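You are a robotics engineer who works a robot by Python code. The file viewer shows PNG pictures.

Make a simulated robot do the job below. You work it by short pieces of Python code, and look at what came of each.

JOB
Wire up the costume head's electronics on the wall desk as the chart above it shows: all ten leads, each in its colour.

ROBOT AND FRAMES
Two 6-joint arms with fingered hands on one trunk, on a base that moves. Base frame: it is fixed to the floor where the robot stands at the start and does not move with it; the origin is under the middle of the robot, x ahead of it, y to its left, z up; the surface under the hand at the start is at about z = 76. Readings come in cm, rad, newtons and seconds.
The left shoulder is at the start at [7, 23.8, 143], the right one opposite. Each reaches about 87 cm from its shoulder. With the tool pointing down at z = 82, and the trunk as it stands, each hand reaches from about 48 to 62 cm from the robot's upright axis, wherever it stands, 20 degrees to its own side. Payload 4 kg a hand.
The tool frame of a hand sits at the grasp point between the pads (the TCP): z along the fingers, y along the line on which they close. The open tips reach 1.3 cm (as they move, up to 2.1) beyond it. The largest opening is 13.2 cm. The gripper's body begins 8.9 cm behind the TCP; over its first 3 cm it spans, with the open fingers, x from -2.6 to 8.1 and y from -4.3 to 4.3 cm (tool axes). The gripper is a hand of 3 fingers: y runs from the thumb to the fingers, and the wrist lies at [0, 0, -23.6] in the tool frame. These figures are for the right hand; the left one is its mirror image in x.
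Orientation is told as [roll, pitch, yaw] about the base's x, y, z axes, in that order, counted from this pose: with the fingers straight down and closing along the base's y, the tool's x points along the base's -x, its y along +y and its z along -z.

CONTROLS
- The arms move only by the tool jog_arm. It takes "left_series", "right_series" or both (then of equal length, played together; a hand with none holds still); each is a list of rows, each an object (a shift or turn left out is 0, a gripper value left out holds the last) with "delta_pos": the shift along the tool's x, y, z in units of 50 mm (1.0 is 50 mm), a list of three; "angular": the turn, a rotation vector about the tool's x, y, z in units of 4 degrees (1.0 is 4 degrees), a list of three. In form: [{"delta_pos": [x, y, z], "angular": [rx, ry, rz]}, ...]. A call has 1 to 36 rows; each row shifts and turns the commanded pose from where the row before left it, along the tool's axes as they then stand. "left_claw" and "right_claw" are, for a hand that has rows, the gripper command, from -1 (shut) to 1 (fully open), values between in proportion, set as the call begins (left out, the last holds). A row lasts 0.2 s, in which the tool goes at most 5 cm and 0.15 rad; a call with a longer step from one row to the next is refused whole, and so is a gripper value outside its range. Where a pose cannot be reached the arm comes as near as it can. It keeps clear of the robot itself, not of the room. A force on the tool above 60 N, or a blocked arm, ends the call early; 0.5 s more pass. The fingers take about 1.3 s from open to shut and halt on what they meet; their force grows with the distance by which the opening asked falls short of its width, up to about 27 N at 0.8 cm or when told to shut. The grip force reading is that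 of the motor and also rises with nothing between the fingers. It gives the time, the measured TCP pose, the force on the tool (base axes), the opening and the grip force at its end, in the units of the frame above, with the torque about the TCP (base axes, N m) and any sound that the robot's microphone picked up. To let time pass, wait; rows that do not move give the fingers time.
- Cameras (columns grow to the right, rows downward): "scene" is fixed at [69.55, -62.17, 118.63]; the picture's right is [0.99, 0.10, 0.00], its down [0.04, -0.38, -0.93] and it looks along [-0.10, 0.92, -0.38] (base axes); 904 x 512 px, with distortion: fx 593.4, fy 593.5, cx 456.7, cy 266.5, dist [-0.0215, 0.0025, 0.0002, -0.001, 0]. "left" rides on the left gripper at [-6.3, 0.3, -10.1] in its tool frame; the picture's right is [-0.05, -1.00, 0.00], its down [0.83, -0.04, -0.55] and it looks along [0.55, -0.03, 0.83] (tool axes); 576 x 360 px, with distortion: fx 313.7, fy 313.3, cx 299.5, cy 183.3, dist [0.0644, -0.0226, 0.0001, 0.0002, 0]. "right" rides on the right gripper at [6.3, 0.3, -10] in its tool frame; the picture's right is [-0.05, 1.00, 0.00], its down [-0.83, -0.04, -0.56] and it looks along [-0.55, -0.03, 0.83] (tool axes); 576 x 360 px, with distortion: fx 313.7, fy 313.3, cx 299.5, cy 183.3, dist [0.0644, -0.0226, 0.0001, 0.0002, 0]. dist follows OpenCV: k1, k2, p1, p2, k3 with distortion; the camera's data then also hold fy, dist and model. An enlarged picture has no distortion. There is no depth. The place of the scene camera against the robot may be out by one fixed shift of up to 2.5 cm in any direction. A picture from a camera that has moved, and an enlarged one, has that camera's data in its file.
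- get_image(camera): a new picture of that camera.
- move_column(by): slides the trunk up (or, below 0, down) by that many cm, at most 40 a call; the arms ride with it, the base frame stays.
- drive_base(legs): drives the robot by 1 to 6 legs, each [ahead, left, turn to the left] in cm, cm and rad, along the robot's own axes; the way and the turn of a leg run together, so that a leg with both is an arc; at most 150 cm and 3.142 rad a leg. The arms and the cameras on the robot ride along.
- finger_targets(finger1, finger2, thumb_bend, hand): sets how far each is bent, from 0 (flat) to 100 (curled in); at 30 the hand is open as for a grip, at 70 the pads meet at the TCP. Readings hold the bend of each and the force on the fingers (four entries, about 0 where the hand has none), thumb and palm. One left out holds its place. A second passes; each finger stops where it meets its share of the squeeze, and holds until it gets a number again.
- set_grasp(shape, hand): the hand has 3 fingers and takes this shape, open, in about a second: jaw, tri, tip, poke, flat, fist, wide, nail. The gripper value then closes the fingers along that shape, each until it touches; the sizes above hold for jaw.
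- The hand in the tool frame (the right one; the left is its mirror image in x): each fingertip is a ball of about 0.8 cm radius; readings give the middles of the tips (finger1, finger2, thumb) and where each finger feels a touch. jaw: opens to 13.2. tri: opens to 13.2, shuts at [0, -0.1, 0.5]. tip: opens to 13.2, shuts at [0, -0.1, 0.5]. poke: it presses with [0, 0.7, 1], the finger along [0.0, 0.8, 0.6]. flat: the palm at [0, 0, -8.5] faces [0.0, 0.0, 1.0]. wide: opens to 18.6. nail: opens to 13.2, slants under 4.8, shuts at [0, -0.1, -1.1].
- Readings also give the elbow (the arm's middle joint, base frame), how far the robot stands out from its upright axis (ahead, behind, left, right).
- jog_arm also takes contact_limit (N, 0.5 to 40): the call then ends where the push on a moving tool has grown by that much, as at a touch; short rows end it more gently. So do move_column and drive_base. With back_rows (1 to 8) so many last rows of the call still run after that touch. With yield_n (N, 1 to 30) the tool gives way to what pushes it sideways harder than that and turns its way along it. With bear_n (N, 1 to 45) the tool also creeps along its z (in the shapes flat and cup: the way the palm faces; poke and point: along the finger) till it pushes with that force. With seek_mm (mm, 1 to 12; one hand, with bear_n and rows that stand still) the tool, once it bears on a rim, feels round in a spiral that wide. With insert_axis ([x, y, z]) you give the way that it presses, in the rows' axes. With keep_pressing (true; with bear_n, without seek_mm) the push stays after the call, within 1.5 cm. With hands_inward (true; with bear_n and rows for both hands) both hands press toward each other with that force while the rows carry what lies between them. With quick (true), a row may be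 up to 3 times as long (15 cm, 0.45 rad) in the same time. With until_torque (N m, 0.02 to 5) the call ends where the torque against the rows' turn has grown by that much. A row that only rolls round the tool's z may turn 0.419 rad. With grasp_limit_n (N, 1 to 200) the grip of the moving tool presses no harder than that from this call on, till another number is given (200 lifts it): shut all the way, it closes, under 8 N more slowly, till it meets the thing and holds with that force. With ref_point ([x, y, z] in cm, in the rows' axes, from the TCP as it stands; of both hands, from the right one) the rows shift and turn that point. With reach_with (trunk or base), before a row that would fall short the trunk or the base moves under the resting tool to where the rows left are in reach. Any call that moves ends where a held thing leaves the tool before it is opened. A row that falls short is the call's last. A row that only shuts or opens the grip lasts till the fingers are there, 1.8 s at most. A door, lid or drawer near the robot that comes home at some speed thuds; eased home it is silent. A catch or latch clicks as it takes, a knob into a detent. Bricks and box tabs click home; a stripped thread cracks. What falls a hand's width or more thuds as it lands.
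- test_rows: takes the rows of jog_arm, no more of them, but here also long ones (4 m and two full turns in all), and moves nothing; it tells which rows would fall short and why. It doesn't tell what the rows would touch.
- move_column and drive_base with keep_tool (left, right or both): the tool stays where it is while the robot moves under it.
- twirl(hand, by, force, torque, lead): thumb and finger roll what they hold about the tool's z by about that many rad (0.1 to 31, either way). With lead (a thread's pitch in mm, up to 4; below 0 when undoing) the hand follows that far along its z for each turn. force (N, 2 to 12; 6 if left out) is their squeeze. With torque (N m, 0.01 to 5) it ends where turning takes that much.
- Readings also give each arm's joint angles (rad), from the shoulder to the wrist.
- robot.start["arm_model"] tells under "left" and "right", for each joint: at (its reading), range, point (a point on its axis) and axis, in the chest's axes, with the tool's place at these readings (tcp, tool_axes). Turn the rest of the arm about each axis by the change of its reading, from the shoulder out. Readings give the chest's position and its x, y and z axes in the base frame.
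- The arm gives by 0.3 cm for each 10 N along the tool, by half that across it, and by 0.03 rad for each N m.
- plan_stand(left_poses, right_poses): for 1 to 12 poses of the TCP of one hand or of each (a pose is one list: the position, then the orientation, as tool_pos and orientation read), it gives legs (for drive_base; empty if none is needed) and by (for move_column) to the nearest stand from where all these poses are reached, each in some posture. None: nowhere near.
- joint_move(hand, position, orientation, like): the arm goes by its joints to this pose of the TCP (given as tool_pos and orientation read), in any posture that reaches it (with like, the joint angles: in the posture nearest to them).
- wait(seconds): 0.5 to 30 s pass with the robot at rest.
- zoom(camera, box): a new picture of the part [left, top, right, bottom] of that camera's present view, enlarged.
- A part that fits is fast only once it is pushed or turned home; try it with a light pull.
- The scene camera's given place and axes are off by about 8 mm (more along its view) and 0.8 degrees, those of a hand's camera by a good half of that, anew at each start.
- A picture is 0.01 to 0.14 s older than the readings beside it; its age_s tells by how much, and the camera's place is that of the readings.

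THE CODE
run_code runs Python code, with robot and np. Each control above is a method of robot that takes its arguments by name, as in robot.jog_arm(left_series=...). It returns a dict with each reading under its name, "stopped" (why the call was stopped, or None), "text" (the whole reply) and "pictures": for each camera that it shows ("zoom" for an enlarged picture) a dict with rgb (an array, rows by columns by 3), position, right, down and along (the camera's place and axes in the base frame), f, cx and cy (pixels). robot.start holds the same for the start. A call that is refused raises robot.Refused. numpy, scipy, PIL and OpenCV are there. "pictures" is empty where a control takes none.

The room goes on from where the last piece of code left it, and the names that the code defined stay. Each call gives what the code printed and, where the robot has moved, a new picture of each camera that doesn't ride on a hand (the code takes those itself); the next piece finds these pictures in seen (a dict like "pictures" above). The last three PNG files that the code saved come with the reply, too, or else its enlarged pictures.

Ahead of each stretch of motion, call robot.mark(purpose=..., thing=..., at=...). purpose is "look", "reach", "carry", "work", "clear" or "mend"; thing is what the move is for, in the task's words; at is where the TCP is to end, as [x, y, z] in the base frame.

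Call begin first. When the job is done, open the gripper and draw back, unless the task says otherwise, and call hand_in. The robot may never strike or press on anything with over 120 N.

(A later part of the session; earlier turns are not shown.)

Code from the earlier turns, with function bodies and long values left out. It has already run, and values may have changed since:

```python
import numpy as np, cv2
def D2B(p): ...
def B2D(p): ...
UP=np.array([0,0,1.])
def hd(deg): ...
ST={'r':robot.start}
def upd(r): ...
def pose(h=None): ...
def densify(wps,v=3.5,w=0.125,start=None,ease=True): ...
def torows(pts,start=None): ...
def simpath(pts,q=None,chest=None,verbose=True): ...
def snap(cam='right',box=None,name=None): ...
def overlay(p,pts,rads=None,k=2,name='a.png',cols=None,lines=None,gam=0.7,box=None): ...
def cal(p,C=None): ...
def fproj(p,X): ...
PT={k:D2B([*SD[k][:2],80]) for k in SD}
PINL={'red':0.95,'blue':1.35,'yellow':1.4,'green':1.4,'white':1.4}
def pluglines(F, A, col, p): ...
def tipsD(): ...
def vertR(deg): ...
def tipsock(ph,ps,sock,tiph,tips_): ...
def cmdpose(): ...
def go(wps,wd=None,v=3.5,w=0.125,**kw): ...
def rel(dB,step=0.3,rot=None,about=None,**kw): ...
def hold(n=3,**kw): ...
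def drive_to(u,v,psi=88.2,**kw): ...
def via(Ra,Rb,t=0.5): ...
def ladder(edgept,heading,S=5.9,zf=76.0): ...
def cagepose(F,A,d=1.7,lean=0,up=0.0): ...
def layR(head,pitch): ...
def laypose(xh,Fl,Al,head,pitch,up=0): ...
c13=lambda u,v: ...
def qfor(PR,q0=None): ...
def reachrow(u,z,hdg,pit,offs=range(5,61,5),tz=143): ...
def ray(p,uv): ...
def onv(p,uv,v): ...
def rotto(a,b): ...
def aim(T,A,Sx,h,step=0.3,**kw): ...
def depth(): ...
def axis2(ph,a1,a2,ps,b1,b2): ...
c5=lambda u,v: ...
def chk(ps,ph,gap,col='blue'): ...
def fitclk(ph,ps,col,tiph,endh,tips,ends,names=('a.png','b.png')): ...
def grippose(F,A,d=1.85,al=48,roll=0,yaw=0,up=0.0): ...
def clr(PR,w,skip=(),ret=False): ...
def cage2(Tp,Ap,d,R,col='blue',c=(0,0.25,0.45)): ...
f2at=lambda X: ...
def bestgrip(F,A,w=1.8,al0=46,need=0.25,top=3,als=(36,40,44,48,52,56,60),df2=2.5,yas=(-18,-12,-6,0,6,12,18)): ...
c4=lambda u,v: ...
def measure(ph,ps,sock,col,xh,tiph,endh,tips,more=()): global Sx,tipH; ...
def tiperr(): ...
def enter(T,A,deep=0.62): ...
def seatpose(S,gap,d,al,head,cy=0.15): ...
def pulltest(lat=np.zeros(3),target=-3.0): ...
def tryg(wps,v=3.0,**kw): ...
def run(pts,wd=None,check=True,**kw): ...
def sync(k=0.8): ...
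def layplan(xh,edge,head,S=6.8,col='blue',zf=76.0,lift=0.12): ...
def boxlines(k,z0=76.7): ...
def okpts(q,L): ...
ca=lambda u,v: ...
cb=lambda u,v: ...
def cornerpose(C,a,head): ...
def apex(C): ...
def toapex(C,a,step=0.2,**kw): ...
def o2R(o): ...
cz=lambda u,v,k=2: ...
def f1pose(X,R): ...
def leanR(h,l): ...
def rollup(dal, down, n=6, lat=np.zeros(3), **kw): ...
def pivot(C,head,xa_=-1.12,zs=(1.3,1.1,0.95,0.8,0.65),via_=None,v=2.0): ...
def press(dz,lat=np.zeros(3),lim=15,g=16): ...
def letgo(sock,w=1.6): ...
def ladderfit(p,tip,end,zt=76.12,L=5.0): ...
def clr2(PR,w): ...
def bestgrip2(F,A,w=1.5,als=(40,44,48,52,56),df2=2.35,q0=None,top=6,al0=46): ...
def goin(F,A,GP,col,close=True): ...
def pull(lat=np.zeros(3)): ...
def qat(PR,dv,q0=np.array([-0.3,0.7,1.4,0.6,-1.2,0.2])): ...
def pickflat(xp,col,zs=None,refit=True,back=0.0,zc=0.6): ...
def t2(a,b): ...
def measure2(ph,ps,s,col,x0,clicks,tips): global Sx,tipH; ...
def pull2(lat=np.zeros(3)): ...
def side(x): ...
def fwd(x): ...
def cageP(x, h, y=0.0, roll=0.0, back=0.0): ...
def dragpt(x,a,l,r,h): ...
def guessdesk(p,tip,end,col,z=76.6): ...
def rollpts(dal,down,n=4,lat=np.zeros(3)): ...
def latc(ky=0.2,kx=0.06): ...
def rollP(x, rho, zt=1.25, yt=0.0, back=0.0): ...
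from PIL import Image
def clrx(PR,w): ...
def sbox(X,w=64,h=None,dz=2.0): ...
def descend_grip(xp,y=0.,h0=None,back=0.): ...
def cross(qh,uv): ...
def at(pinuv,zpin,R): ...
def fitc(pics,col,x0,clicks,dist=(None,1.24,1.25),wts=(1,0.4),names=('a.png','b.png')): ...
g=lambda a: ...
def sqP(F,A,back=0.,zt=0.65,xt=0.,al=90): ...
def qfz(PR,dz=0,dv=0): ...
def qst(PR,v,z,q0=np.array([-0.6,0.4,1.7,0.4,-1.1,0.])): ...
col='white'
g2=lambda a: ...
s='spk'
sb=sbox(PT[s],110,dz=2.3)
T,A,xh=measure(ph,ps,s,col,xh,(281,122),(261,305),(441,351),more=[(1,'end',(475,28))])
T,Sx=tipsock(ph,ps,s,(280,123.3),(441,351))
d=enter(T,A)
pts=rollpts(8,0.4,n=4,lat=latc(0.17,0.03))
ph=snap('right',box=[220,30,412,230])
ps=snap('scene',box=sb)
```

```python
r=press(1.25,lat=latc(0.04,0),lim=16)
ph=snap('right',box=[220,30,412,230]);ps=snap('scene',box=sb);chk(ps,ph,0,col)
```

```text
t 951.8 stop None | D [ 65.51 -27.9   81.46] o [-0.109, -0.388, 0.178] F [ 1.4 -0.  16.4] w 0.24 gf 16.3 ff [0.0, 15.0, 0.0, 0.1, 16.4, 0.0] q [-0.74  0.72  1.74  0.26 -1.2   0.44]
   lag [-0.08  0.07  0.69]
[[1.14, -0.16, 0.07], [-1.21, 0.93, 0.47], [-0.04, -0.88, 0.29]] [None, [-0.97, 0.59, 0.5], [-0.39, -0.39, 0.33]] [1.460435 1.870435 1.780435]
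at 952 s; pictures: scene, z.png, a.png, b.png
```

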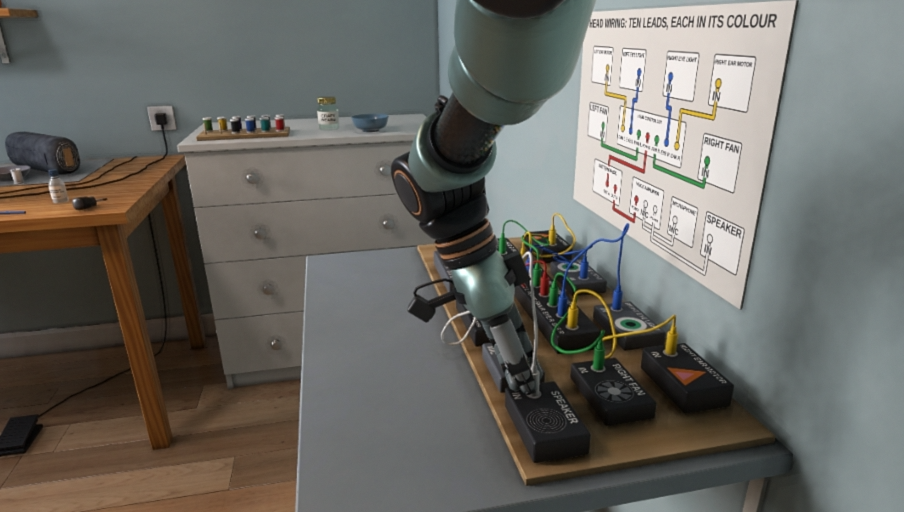

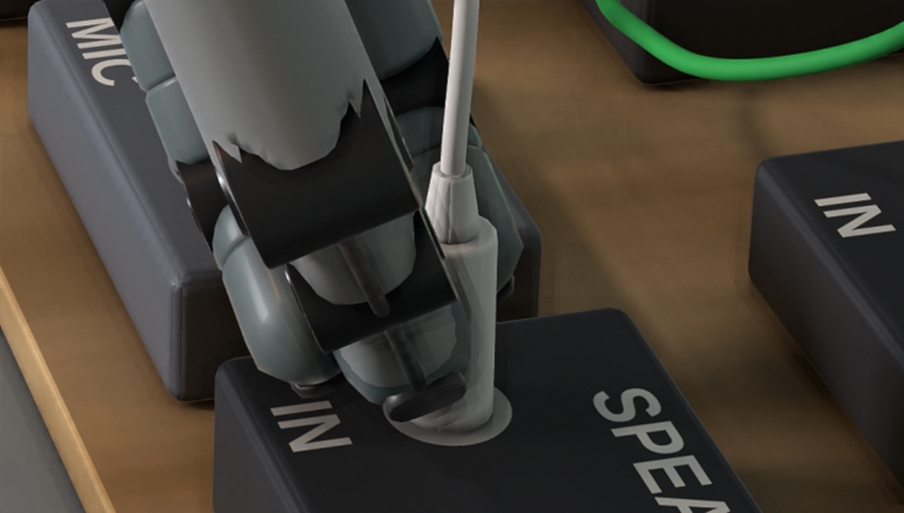

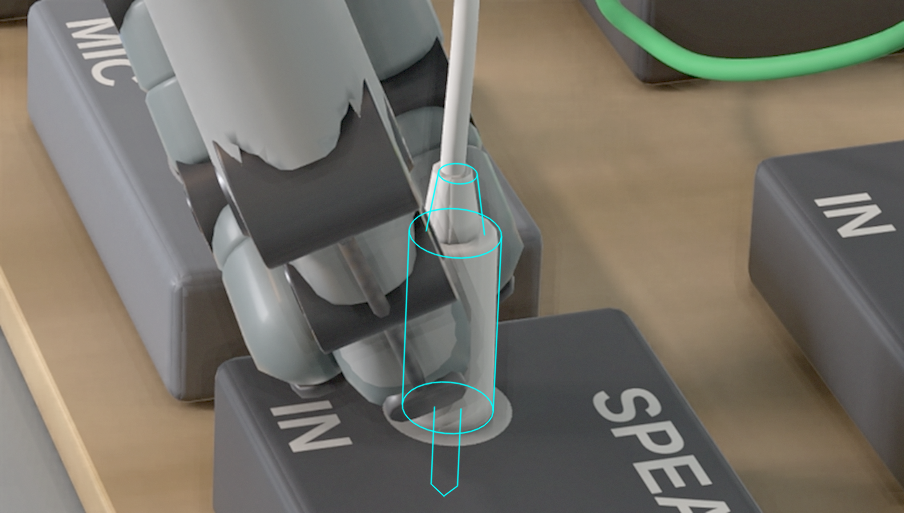

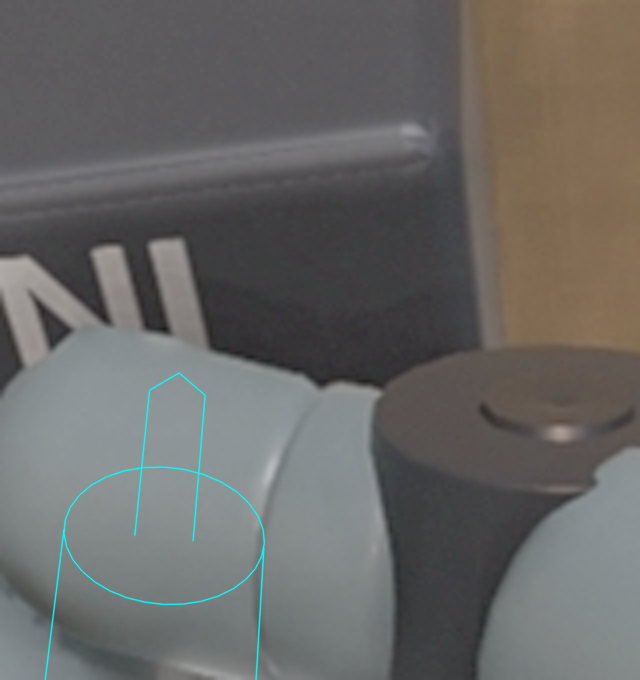

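```python
robot.mark(purpose='work',thing='white plug in speaker IN: light pull test',at=pose()[0].round(1).tolist())
fz=pull2(np.zeros(3));print(fz,ST['r']['right_fingertips'],ST['r'].get('right_touch'))
ps=snap('scene',box=sb);q=cal(ps);overlay(q,[],lines=pluglines(Sx,-UP,col,q),name='a.png',k=1.0,gam=0.55)
pc=snap('scene',box=[400,215,660,410],name='b.png')
ph=snap('right');Image.fromarray(ph['rgb']).resize((1152,720)).save('c.png')
```

```text
t 952.8 stop None | D [ 65.51 -27.82  81.73] o [-0.109, -0.376, 0.175] F [-0.1 -0.8 -4.5] w 0.23 gf 8.1 ff [0.0, 4.8, 0.0, 0.0, 4.9, 0.0] q [-0.76  0.74  1.76  0.29 -1.19  0.46]
   lag [-0.07  0.14 -0.09]
-4.5 [[1.16, 0.15, 0.35], [-1.18, 1.13, 0.45], [0.02, -1.02, 0.46]] [None, [-0.97, 0.49, 0.47], [-0.44, -0.48, 0.46]]
at 953 s; pictures: scene, a.png, b.png, c.png
```

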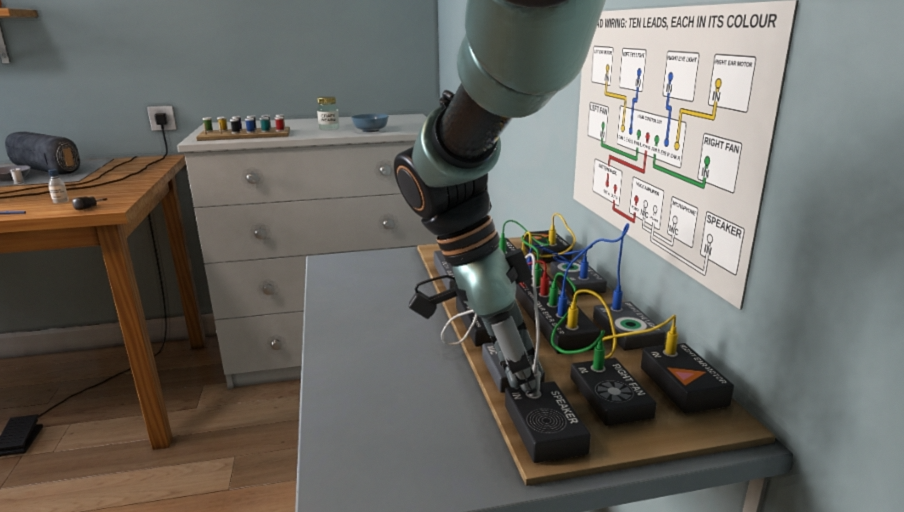

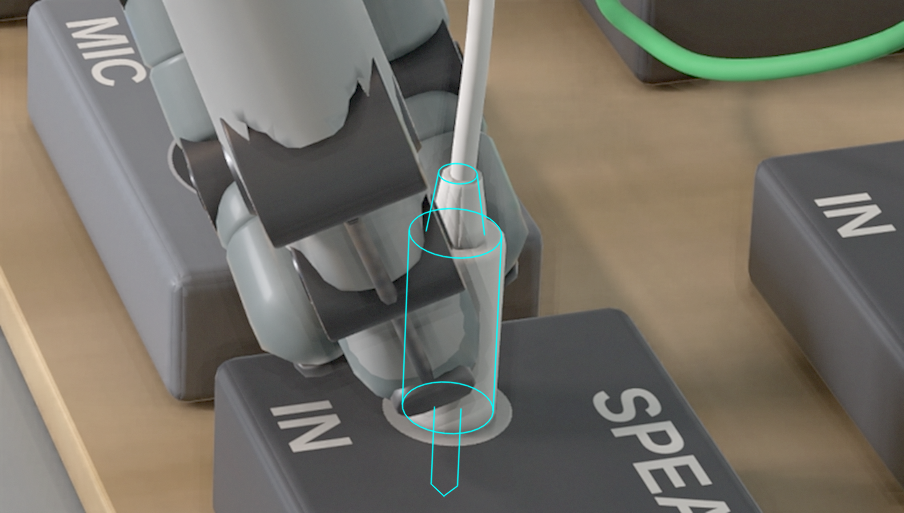

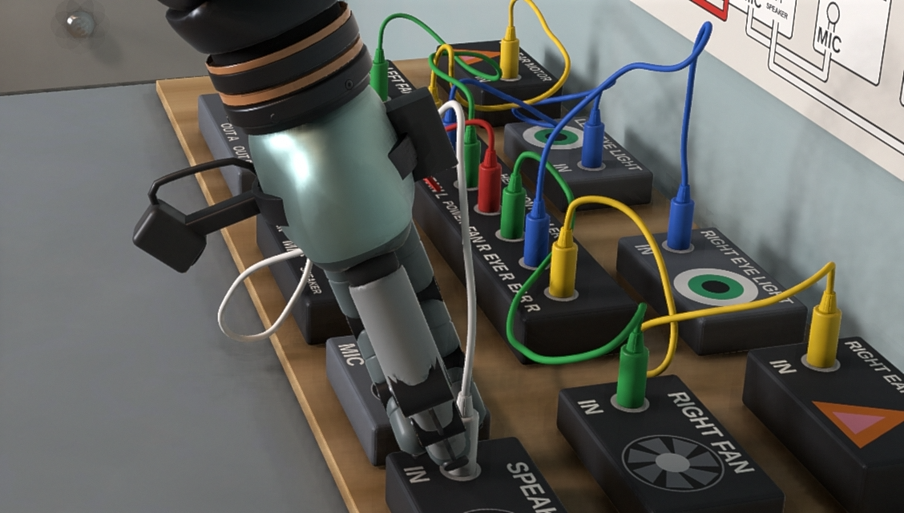

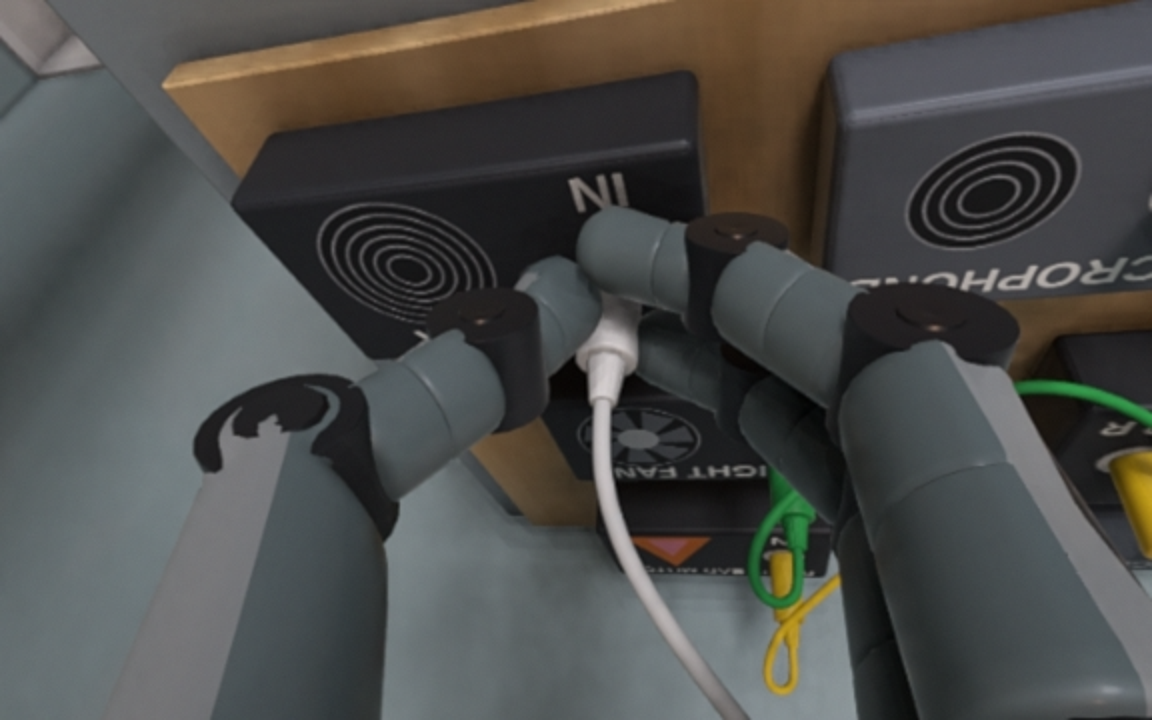

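```python
letgo('spk',w=1.6)
P,R=cmdpose()
Rv=vertR(175)
tryg([(P-R[:,2]*2.6-R[:,0]*0.0,R),(P-R[:,2]*4.5+hd(175)*1.6,R),(D2B([56.5,-24.5,88]),via(R,Rv,0.3))],v=1.8,contact_limit=4)
pc=snap('scene',box=[380,200,700,440],name='b.png')
```

```text
t 953.9 stop None | D [ 65.44 -27.8   81.7 ] o [-0.108, -0.379, 0.177] F [ 0.   0.  -0.5] w 1.44 gf 0.0 ff [0.0, 0.0, 0.1, 0.0, 0.0, 0.0] q [-0.76  0.74  1.76  0.29 -1.2   0.46]
   lag [-0.14  0.17  0.03]
sim n 8 err 0.01 marg [0.33 1.16 0.41 2.52 0.6  2.43] maxdq 0.07 min|q5| 1.22 qend [-0.79  0.75  2.1   0.34 -1.41  0.54]
min clr (np.float64(2.0394333574412387), ('f2nail', 'Pspk'))
t 959.2 stop None | D [ 56.56 -24.47  88.1 ] o [-0.076, -0.266, 0.187] F [0.1 0.6 0.5] w 1.57 gf 0.1 ff [0.0, 0.1, 0.0, 0.0, 0.0, 0.1] q [-0.8   0.78  2.1   0.35 -1.4   0.56]
   lag [0.06 0.03 0.1 ]
at 959 s; pictures: scene, b.png
```

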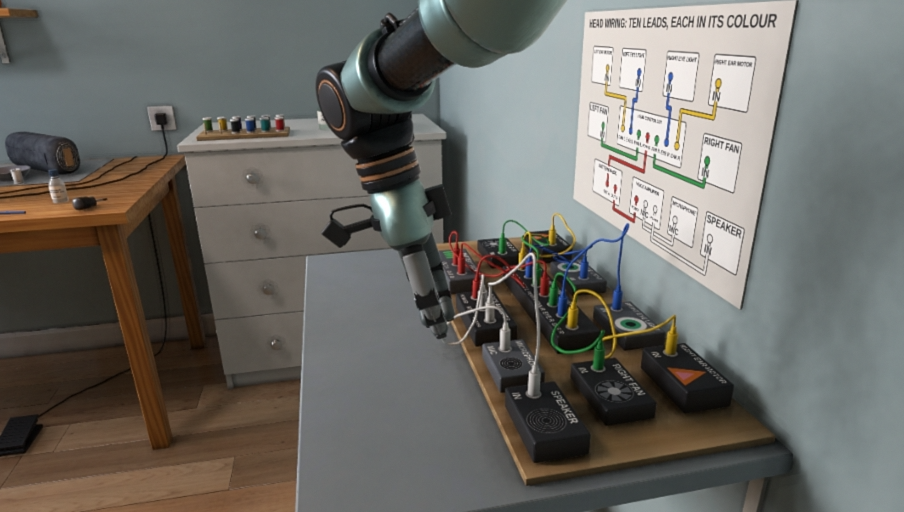

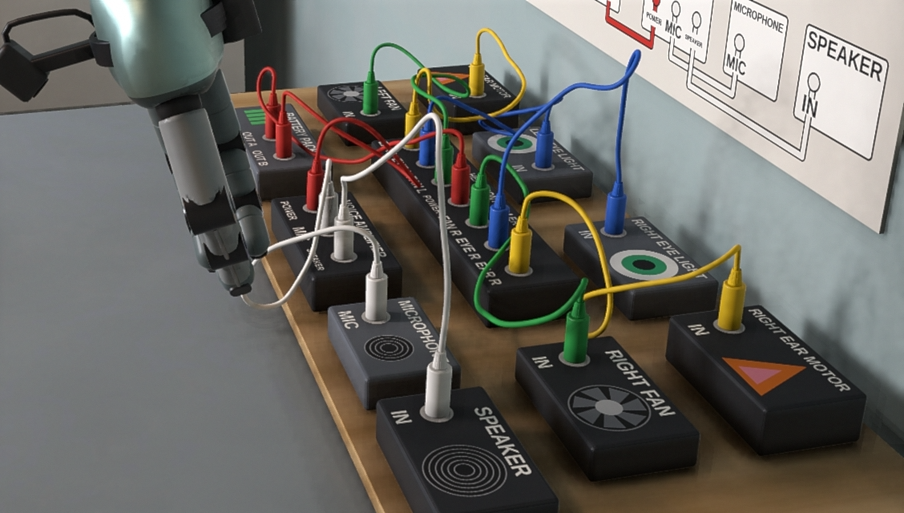

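```python
Rf=leanR(180,18);Pf=D2B([44,-12,95])
P,R=cmdpose()
wps=[(D2B([50,-21,91]),via(R,Rf,0.5)),(Pf,Rf)]
pts=densify(wps,3.0,0.125,start=cmdpose());q_,e,mm,dq=simpath(pts);print(B2D(Rf[:,2]))
tx=robot.test_rows(right_series=torows(pts,cmdpose()))['text'];print(tx[:200])
if tx.startswith('every') and mm.min()>0.05:
    robot.mark(purpose='clear',thing='wired board',at=Pf.round(1).tolist())
    go(wps,v=3.0,wd=13.2,grasp_limit_n=200)
    ph=snap('right');Image.fromarray(ph['rgb']).resize((1440,900),Image.BICUBIC).save('a.png')
pk=snap('scene',box=[560,0,810,320],name='b.png')
```

```text
sim n 8 err 0.00 marg [0.38 0.31 0.25 2.46 0.21 2.5 ] maxdq 0.14 min|q5| 1.46 qend [-0.38 -0.09  2.21 -0.41 -1.8  -0.16]
[ 0.30901699 -0.         -0.95105652]
every row is in reach
right fingertips at the last pose, as now bent (base frame): [[44.2, 3.4, 94.2], [46.3, 4.2, 95.0], [46.2, 0.7, 94.7]]
t 961.9 stop None | D [ 44.1  -11.82  95.04] o [0.002, -0.312, 0.316] F [-0.2 -0.2  0.2] w 13.11 gf 0.0 ff [0.0, 0.0, 0.0, 0.1, 0.0, 0.0] q [-0.39 -0.07  2.23 -0.38 -1.8  -0.15]
   lag [0.1  0.18 0.04]
at 962 s; pictures: scene, a.png, b.png
```

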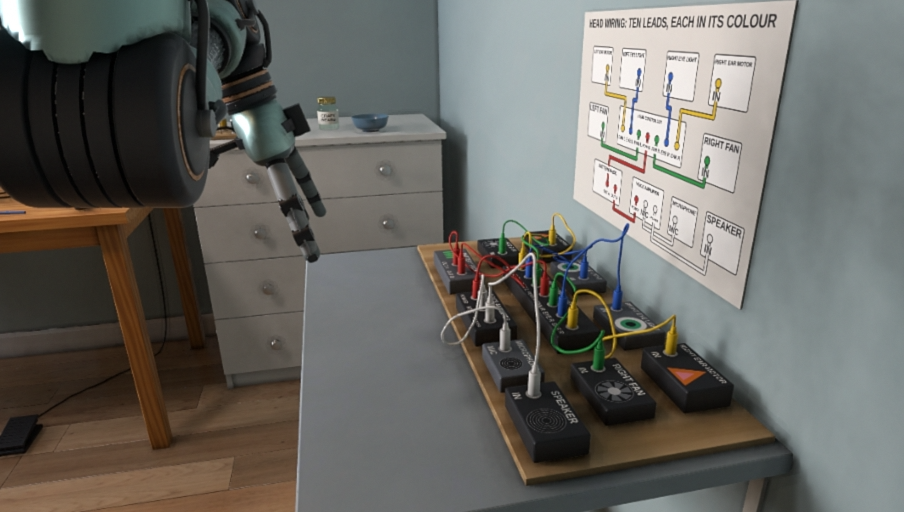

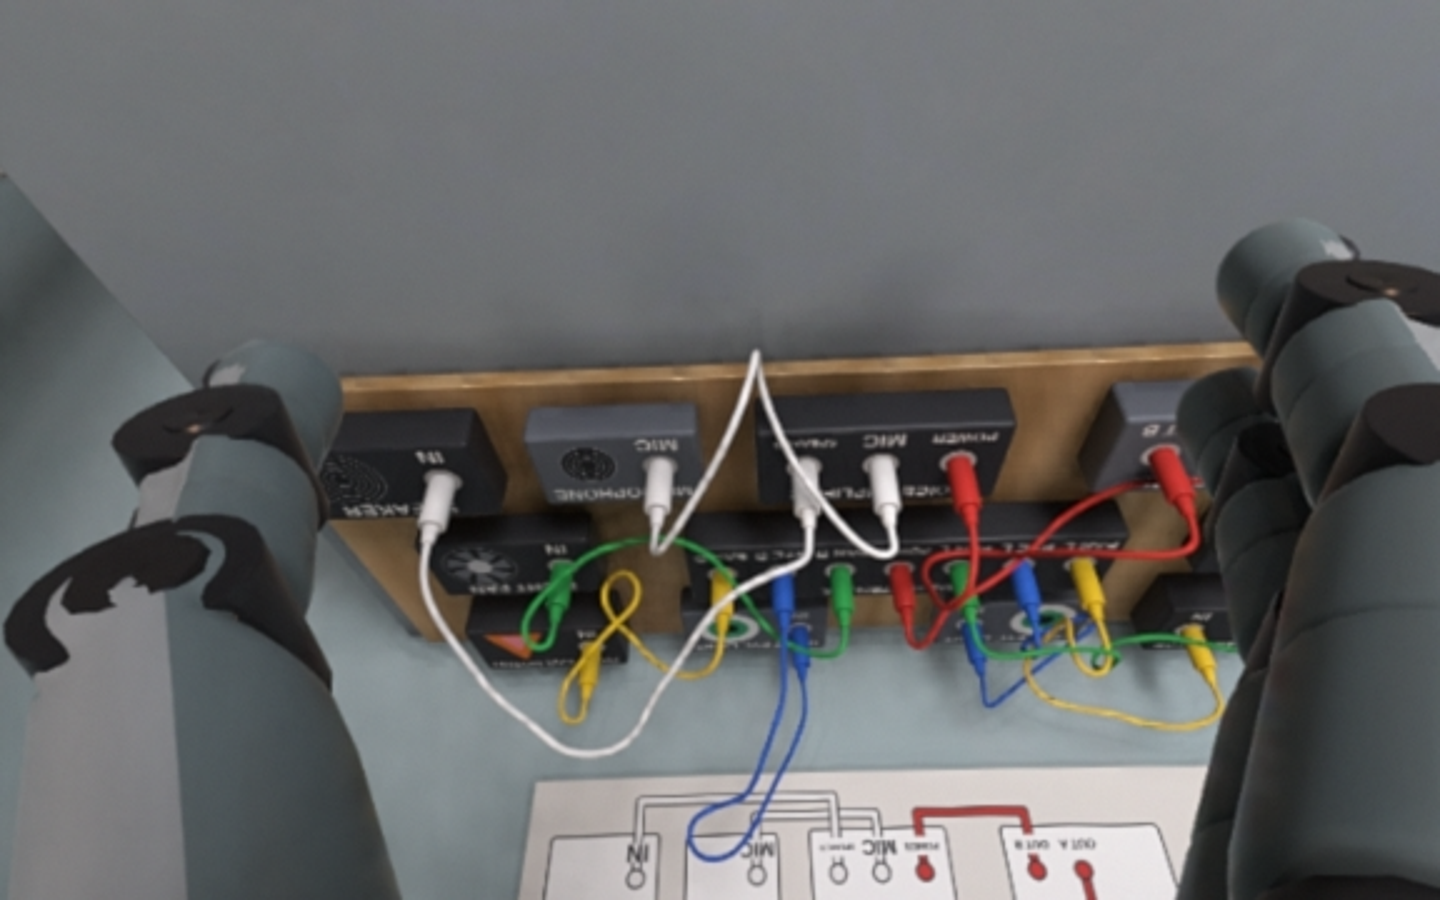

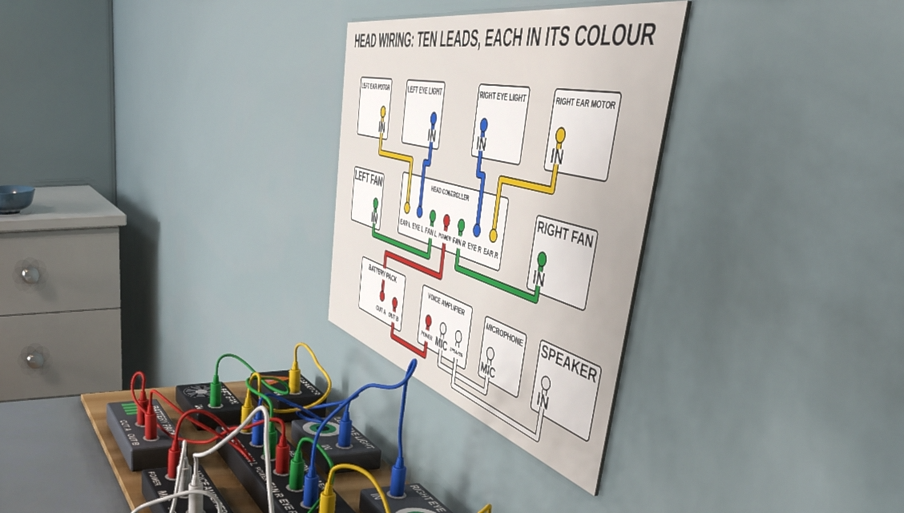

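```python
from PIL import ImageDraw
cols={'EARL':'yellow','EYEL':'blue','FANL':'green','POWER':'red','FANR':'green','EYER':'blue','EARR':'yellow','lear':'yellow','leye':'blue','reye':'blue','rear':'yellow','lfan':'green','rfan':'green','batA':'red','batB':'red','aPOW':'red','aMIC':'white','aSPK':'white','mic':'white','spk':'white'}
tiles=[]
for k,c in cols.items():
    p=snap('scene',box=sbox(PT[k],100,dz=1.9));q=cal(p)
    im=Image.fromarray(g(p['rgb']));d=ImageDraw.Draw(im)
    for L in pluglines(PT[k],-UP,c,q):
        L=np.array(L)
        if L[:,2].max()<PT[k][2]-0.01 or L[:,2].min()<PT[k][2]-0.05: continue
        d.line([tuple(u) for u in fproj(q,L)],fill=(0,255,255),width=1)
    cx=fproj(q,PT[k]+UP*1.9)[0];h=abs(fproj(q,PT[k]+UP*4.4)[0][1]-fproj(q,PT[k]-UP*0.7)[0][1])
    t=im.crop((int(cx[0]-h*0.31),int(cx[1]-h*0.52),int(cx[0]+h*0.31),int(cx[1]+h*0.52))).resize((260,436),Image.BICUBIC);ImageDraw.Draw(t).text((4,4),k,fill=(255,255,0));tiles.append(np.array(t))
for i,n in enumerate(('a.png','b.png')):
    Image.fromarray(np.vstack([np.hstack(tiles[i*10:i*10+5]),np.hstack(tiles[i*10+5:i*10+10])])).save(n)
pk=snap('scene',box=[585,140,760,285],name='c.png')
```

```text
at 962 s; pictures: a.png, b.png, c.png
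```

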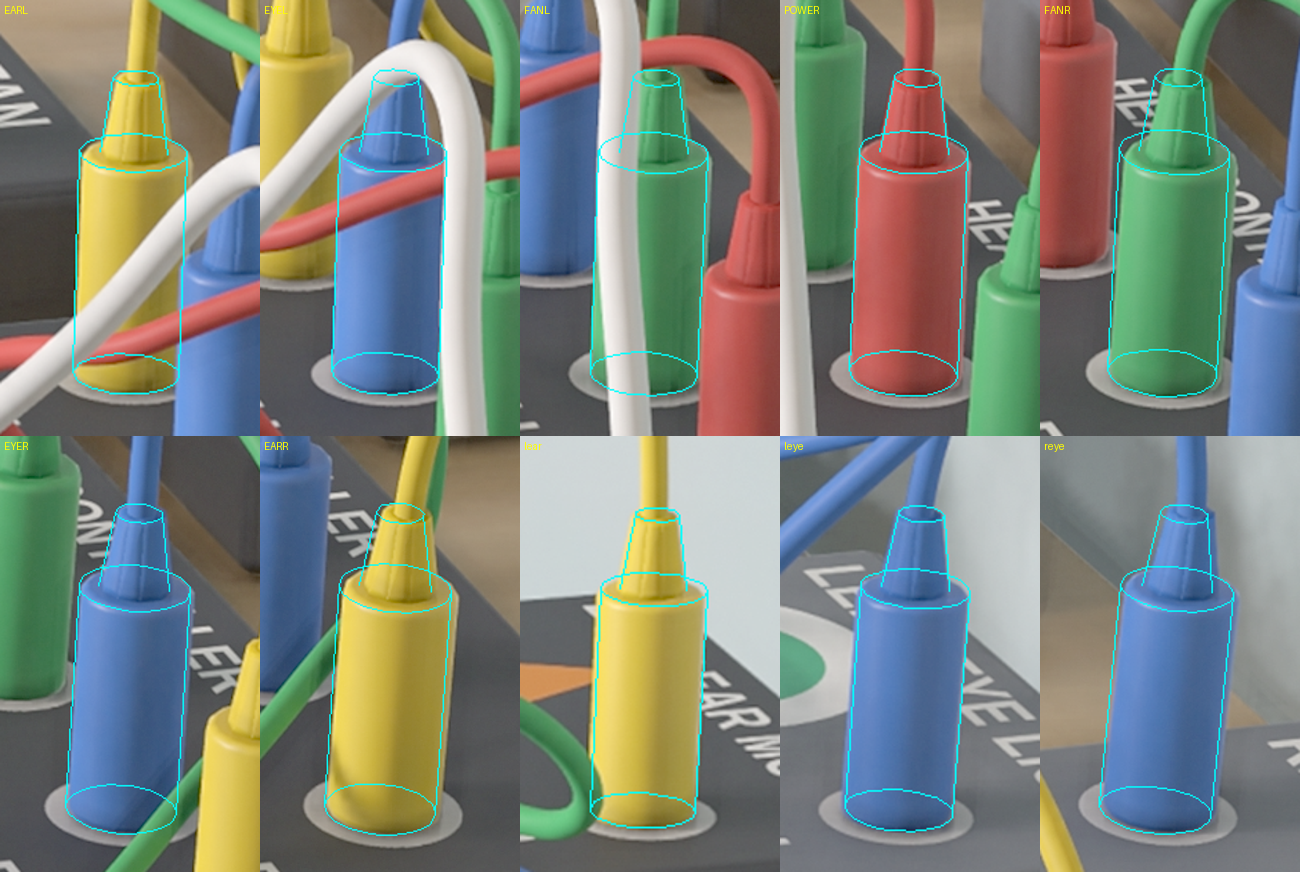

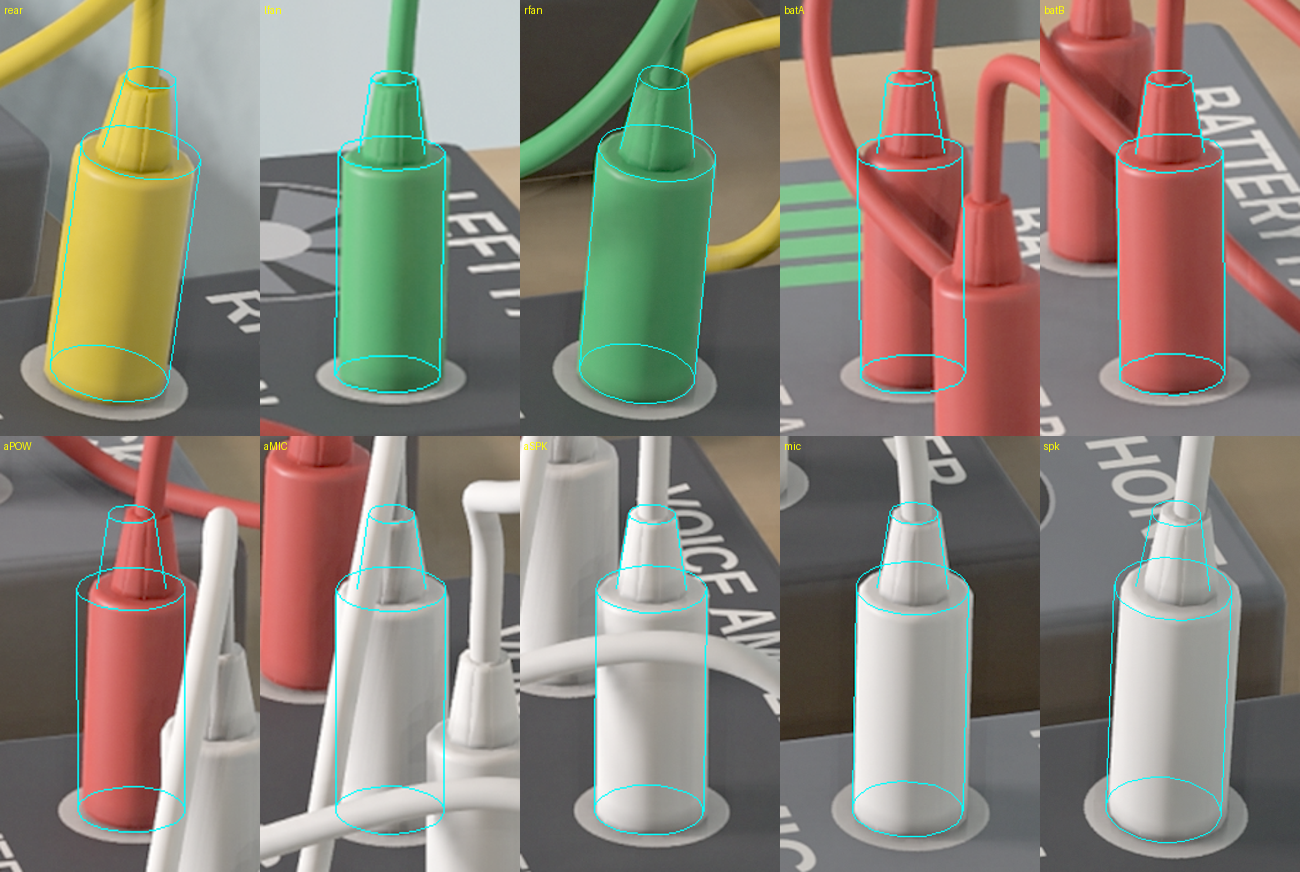

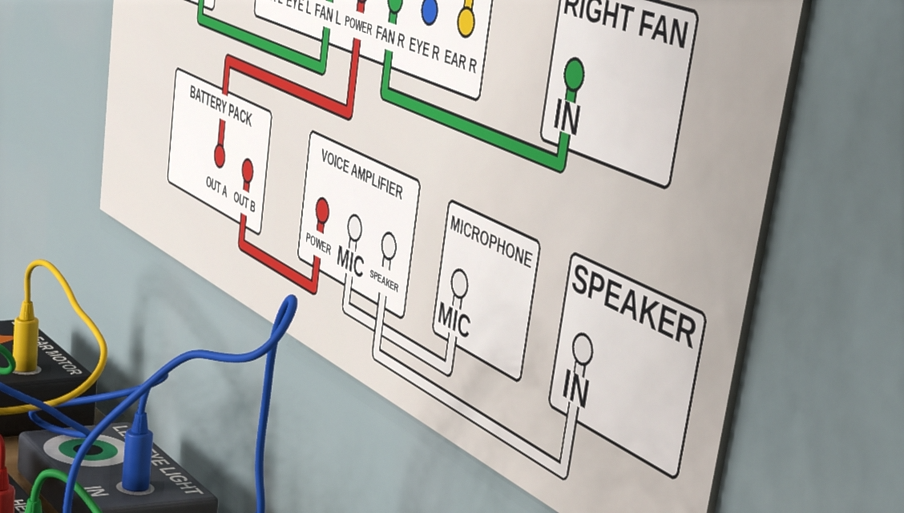

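```python
from PIL import Image
r = robot.get_image(camera="scene")
Image.fromarray(r["pictures"]["scene"]["rgb"]).save("final_scene.png")
print(r["text"][:1200])
```

```text
taken
at 962 s; pictures: final_scene.png
```

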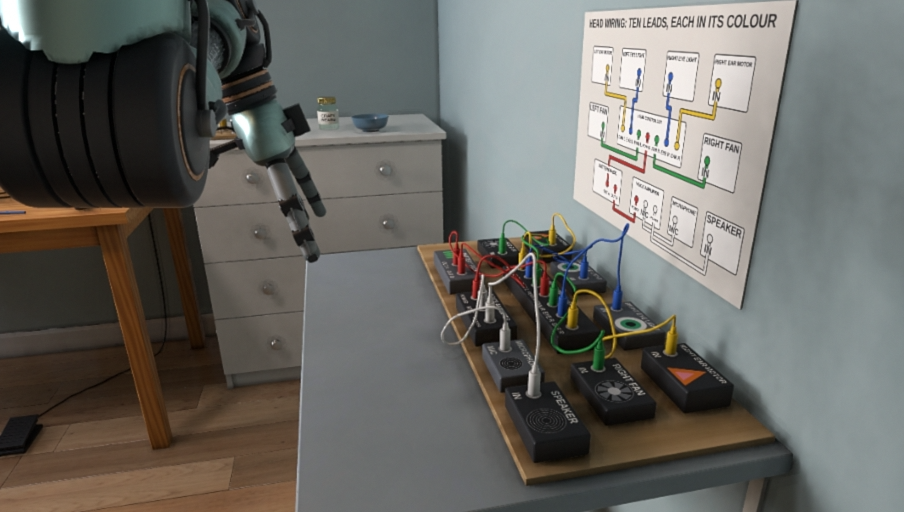

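Request:
hand_in()

```text
Handed in.
```

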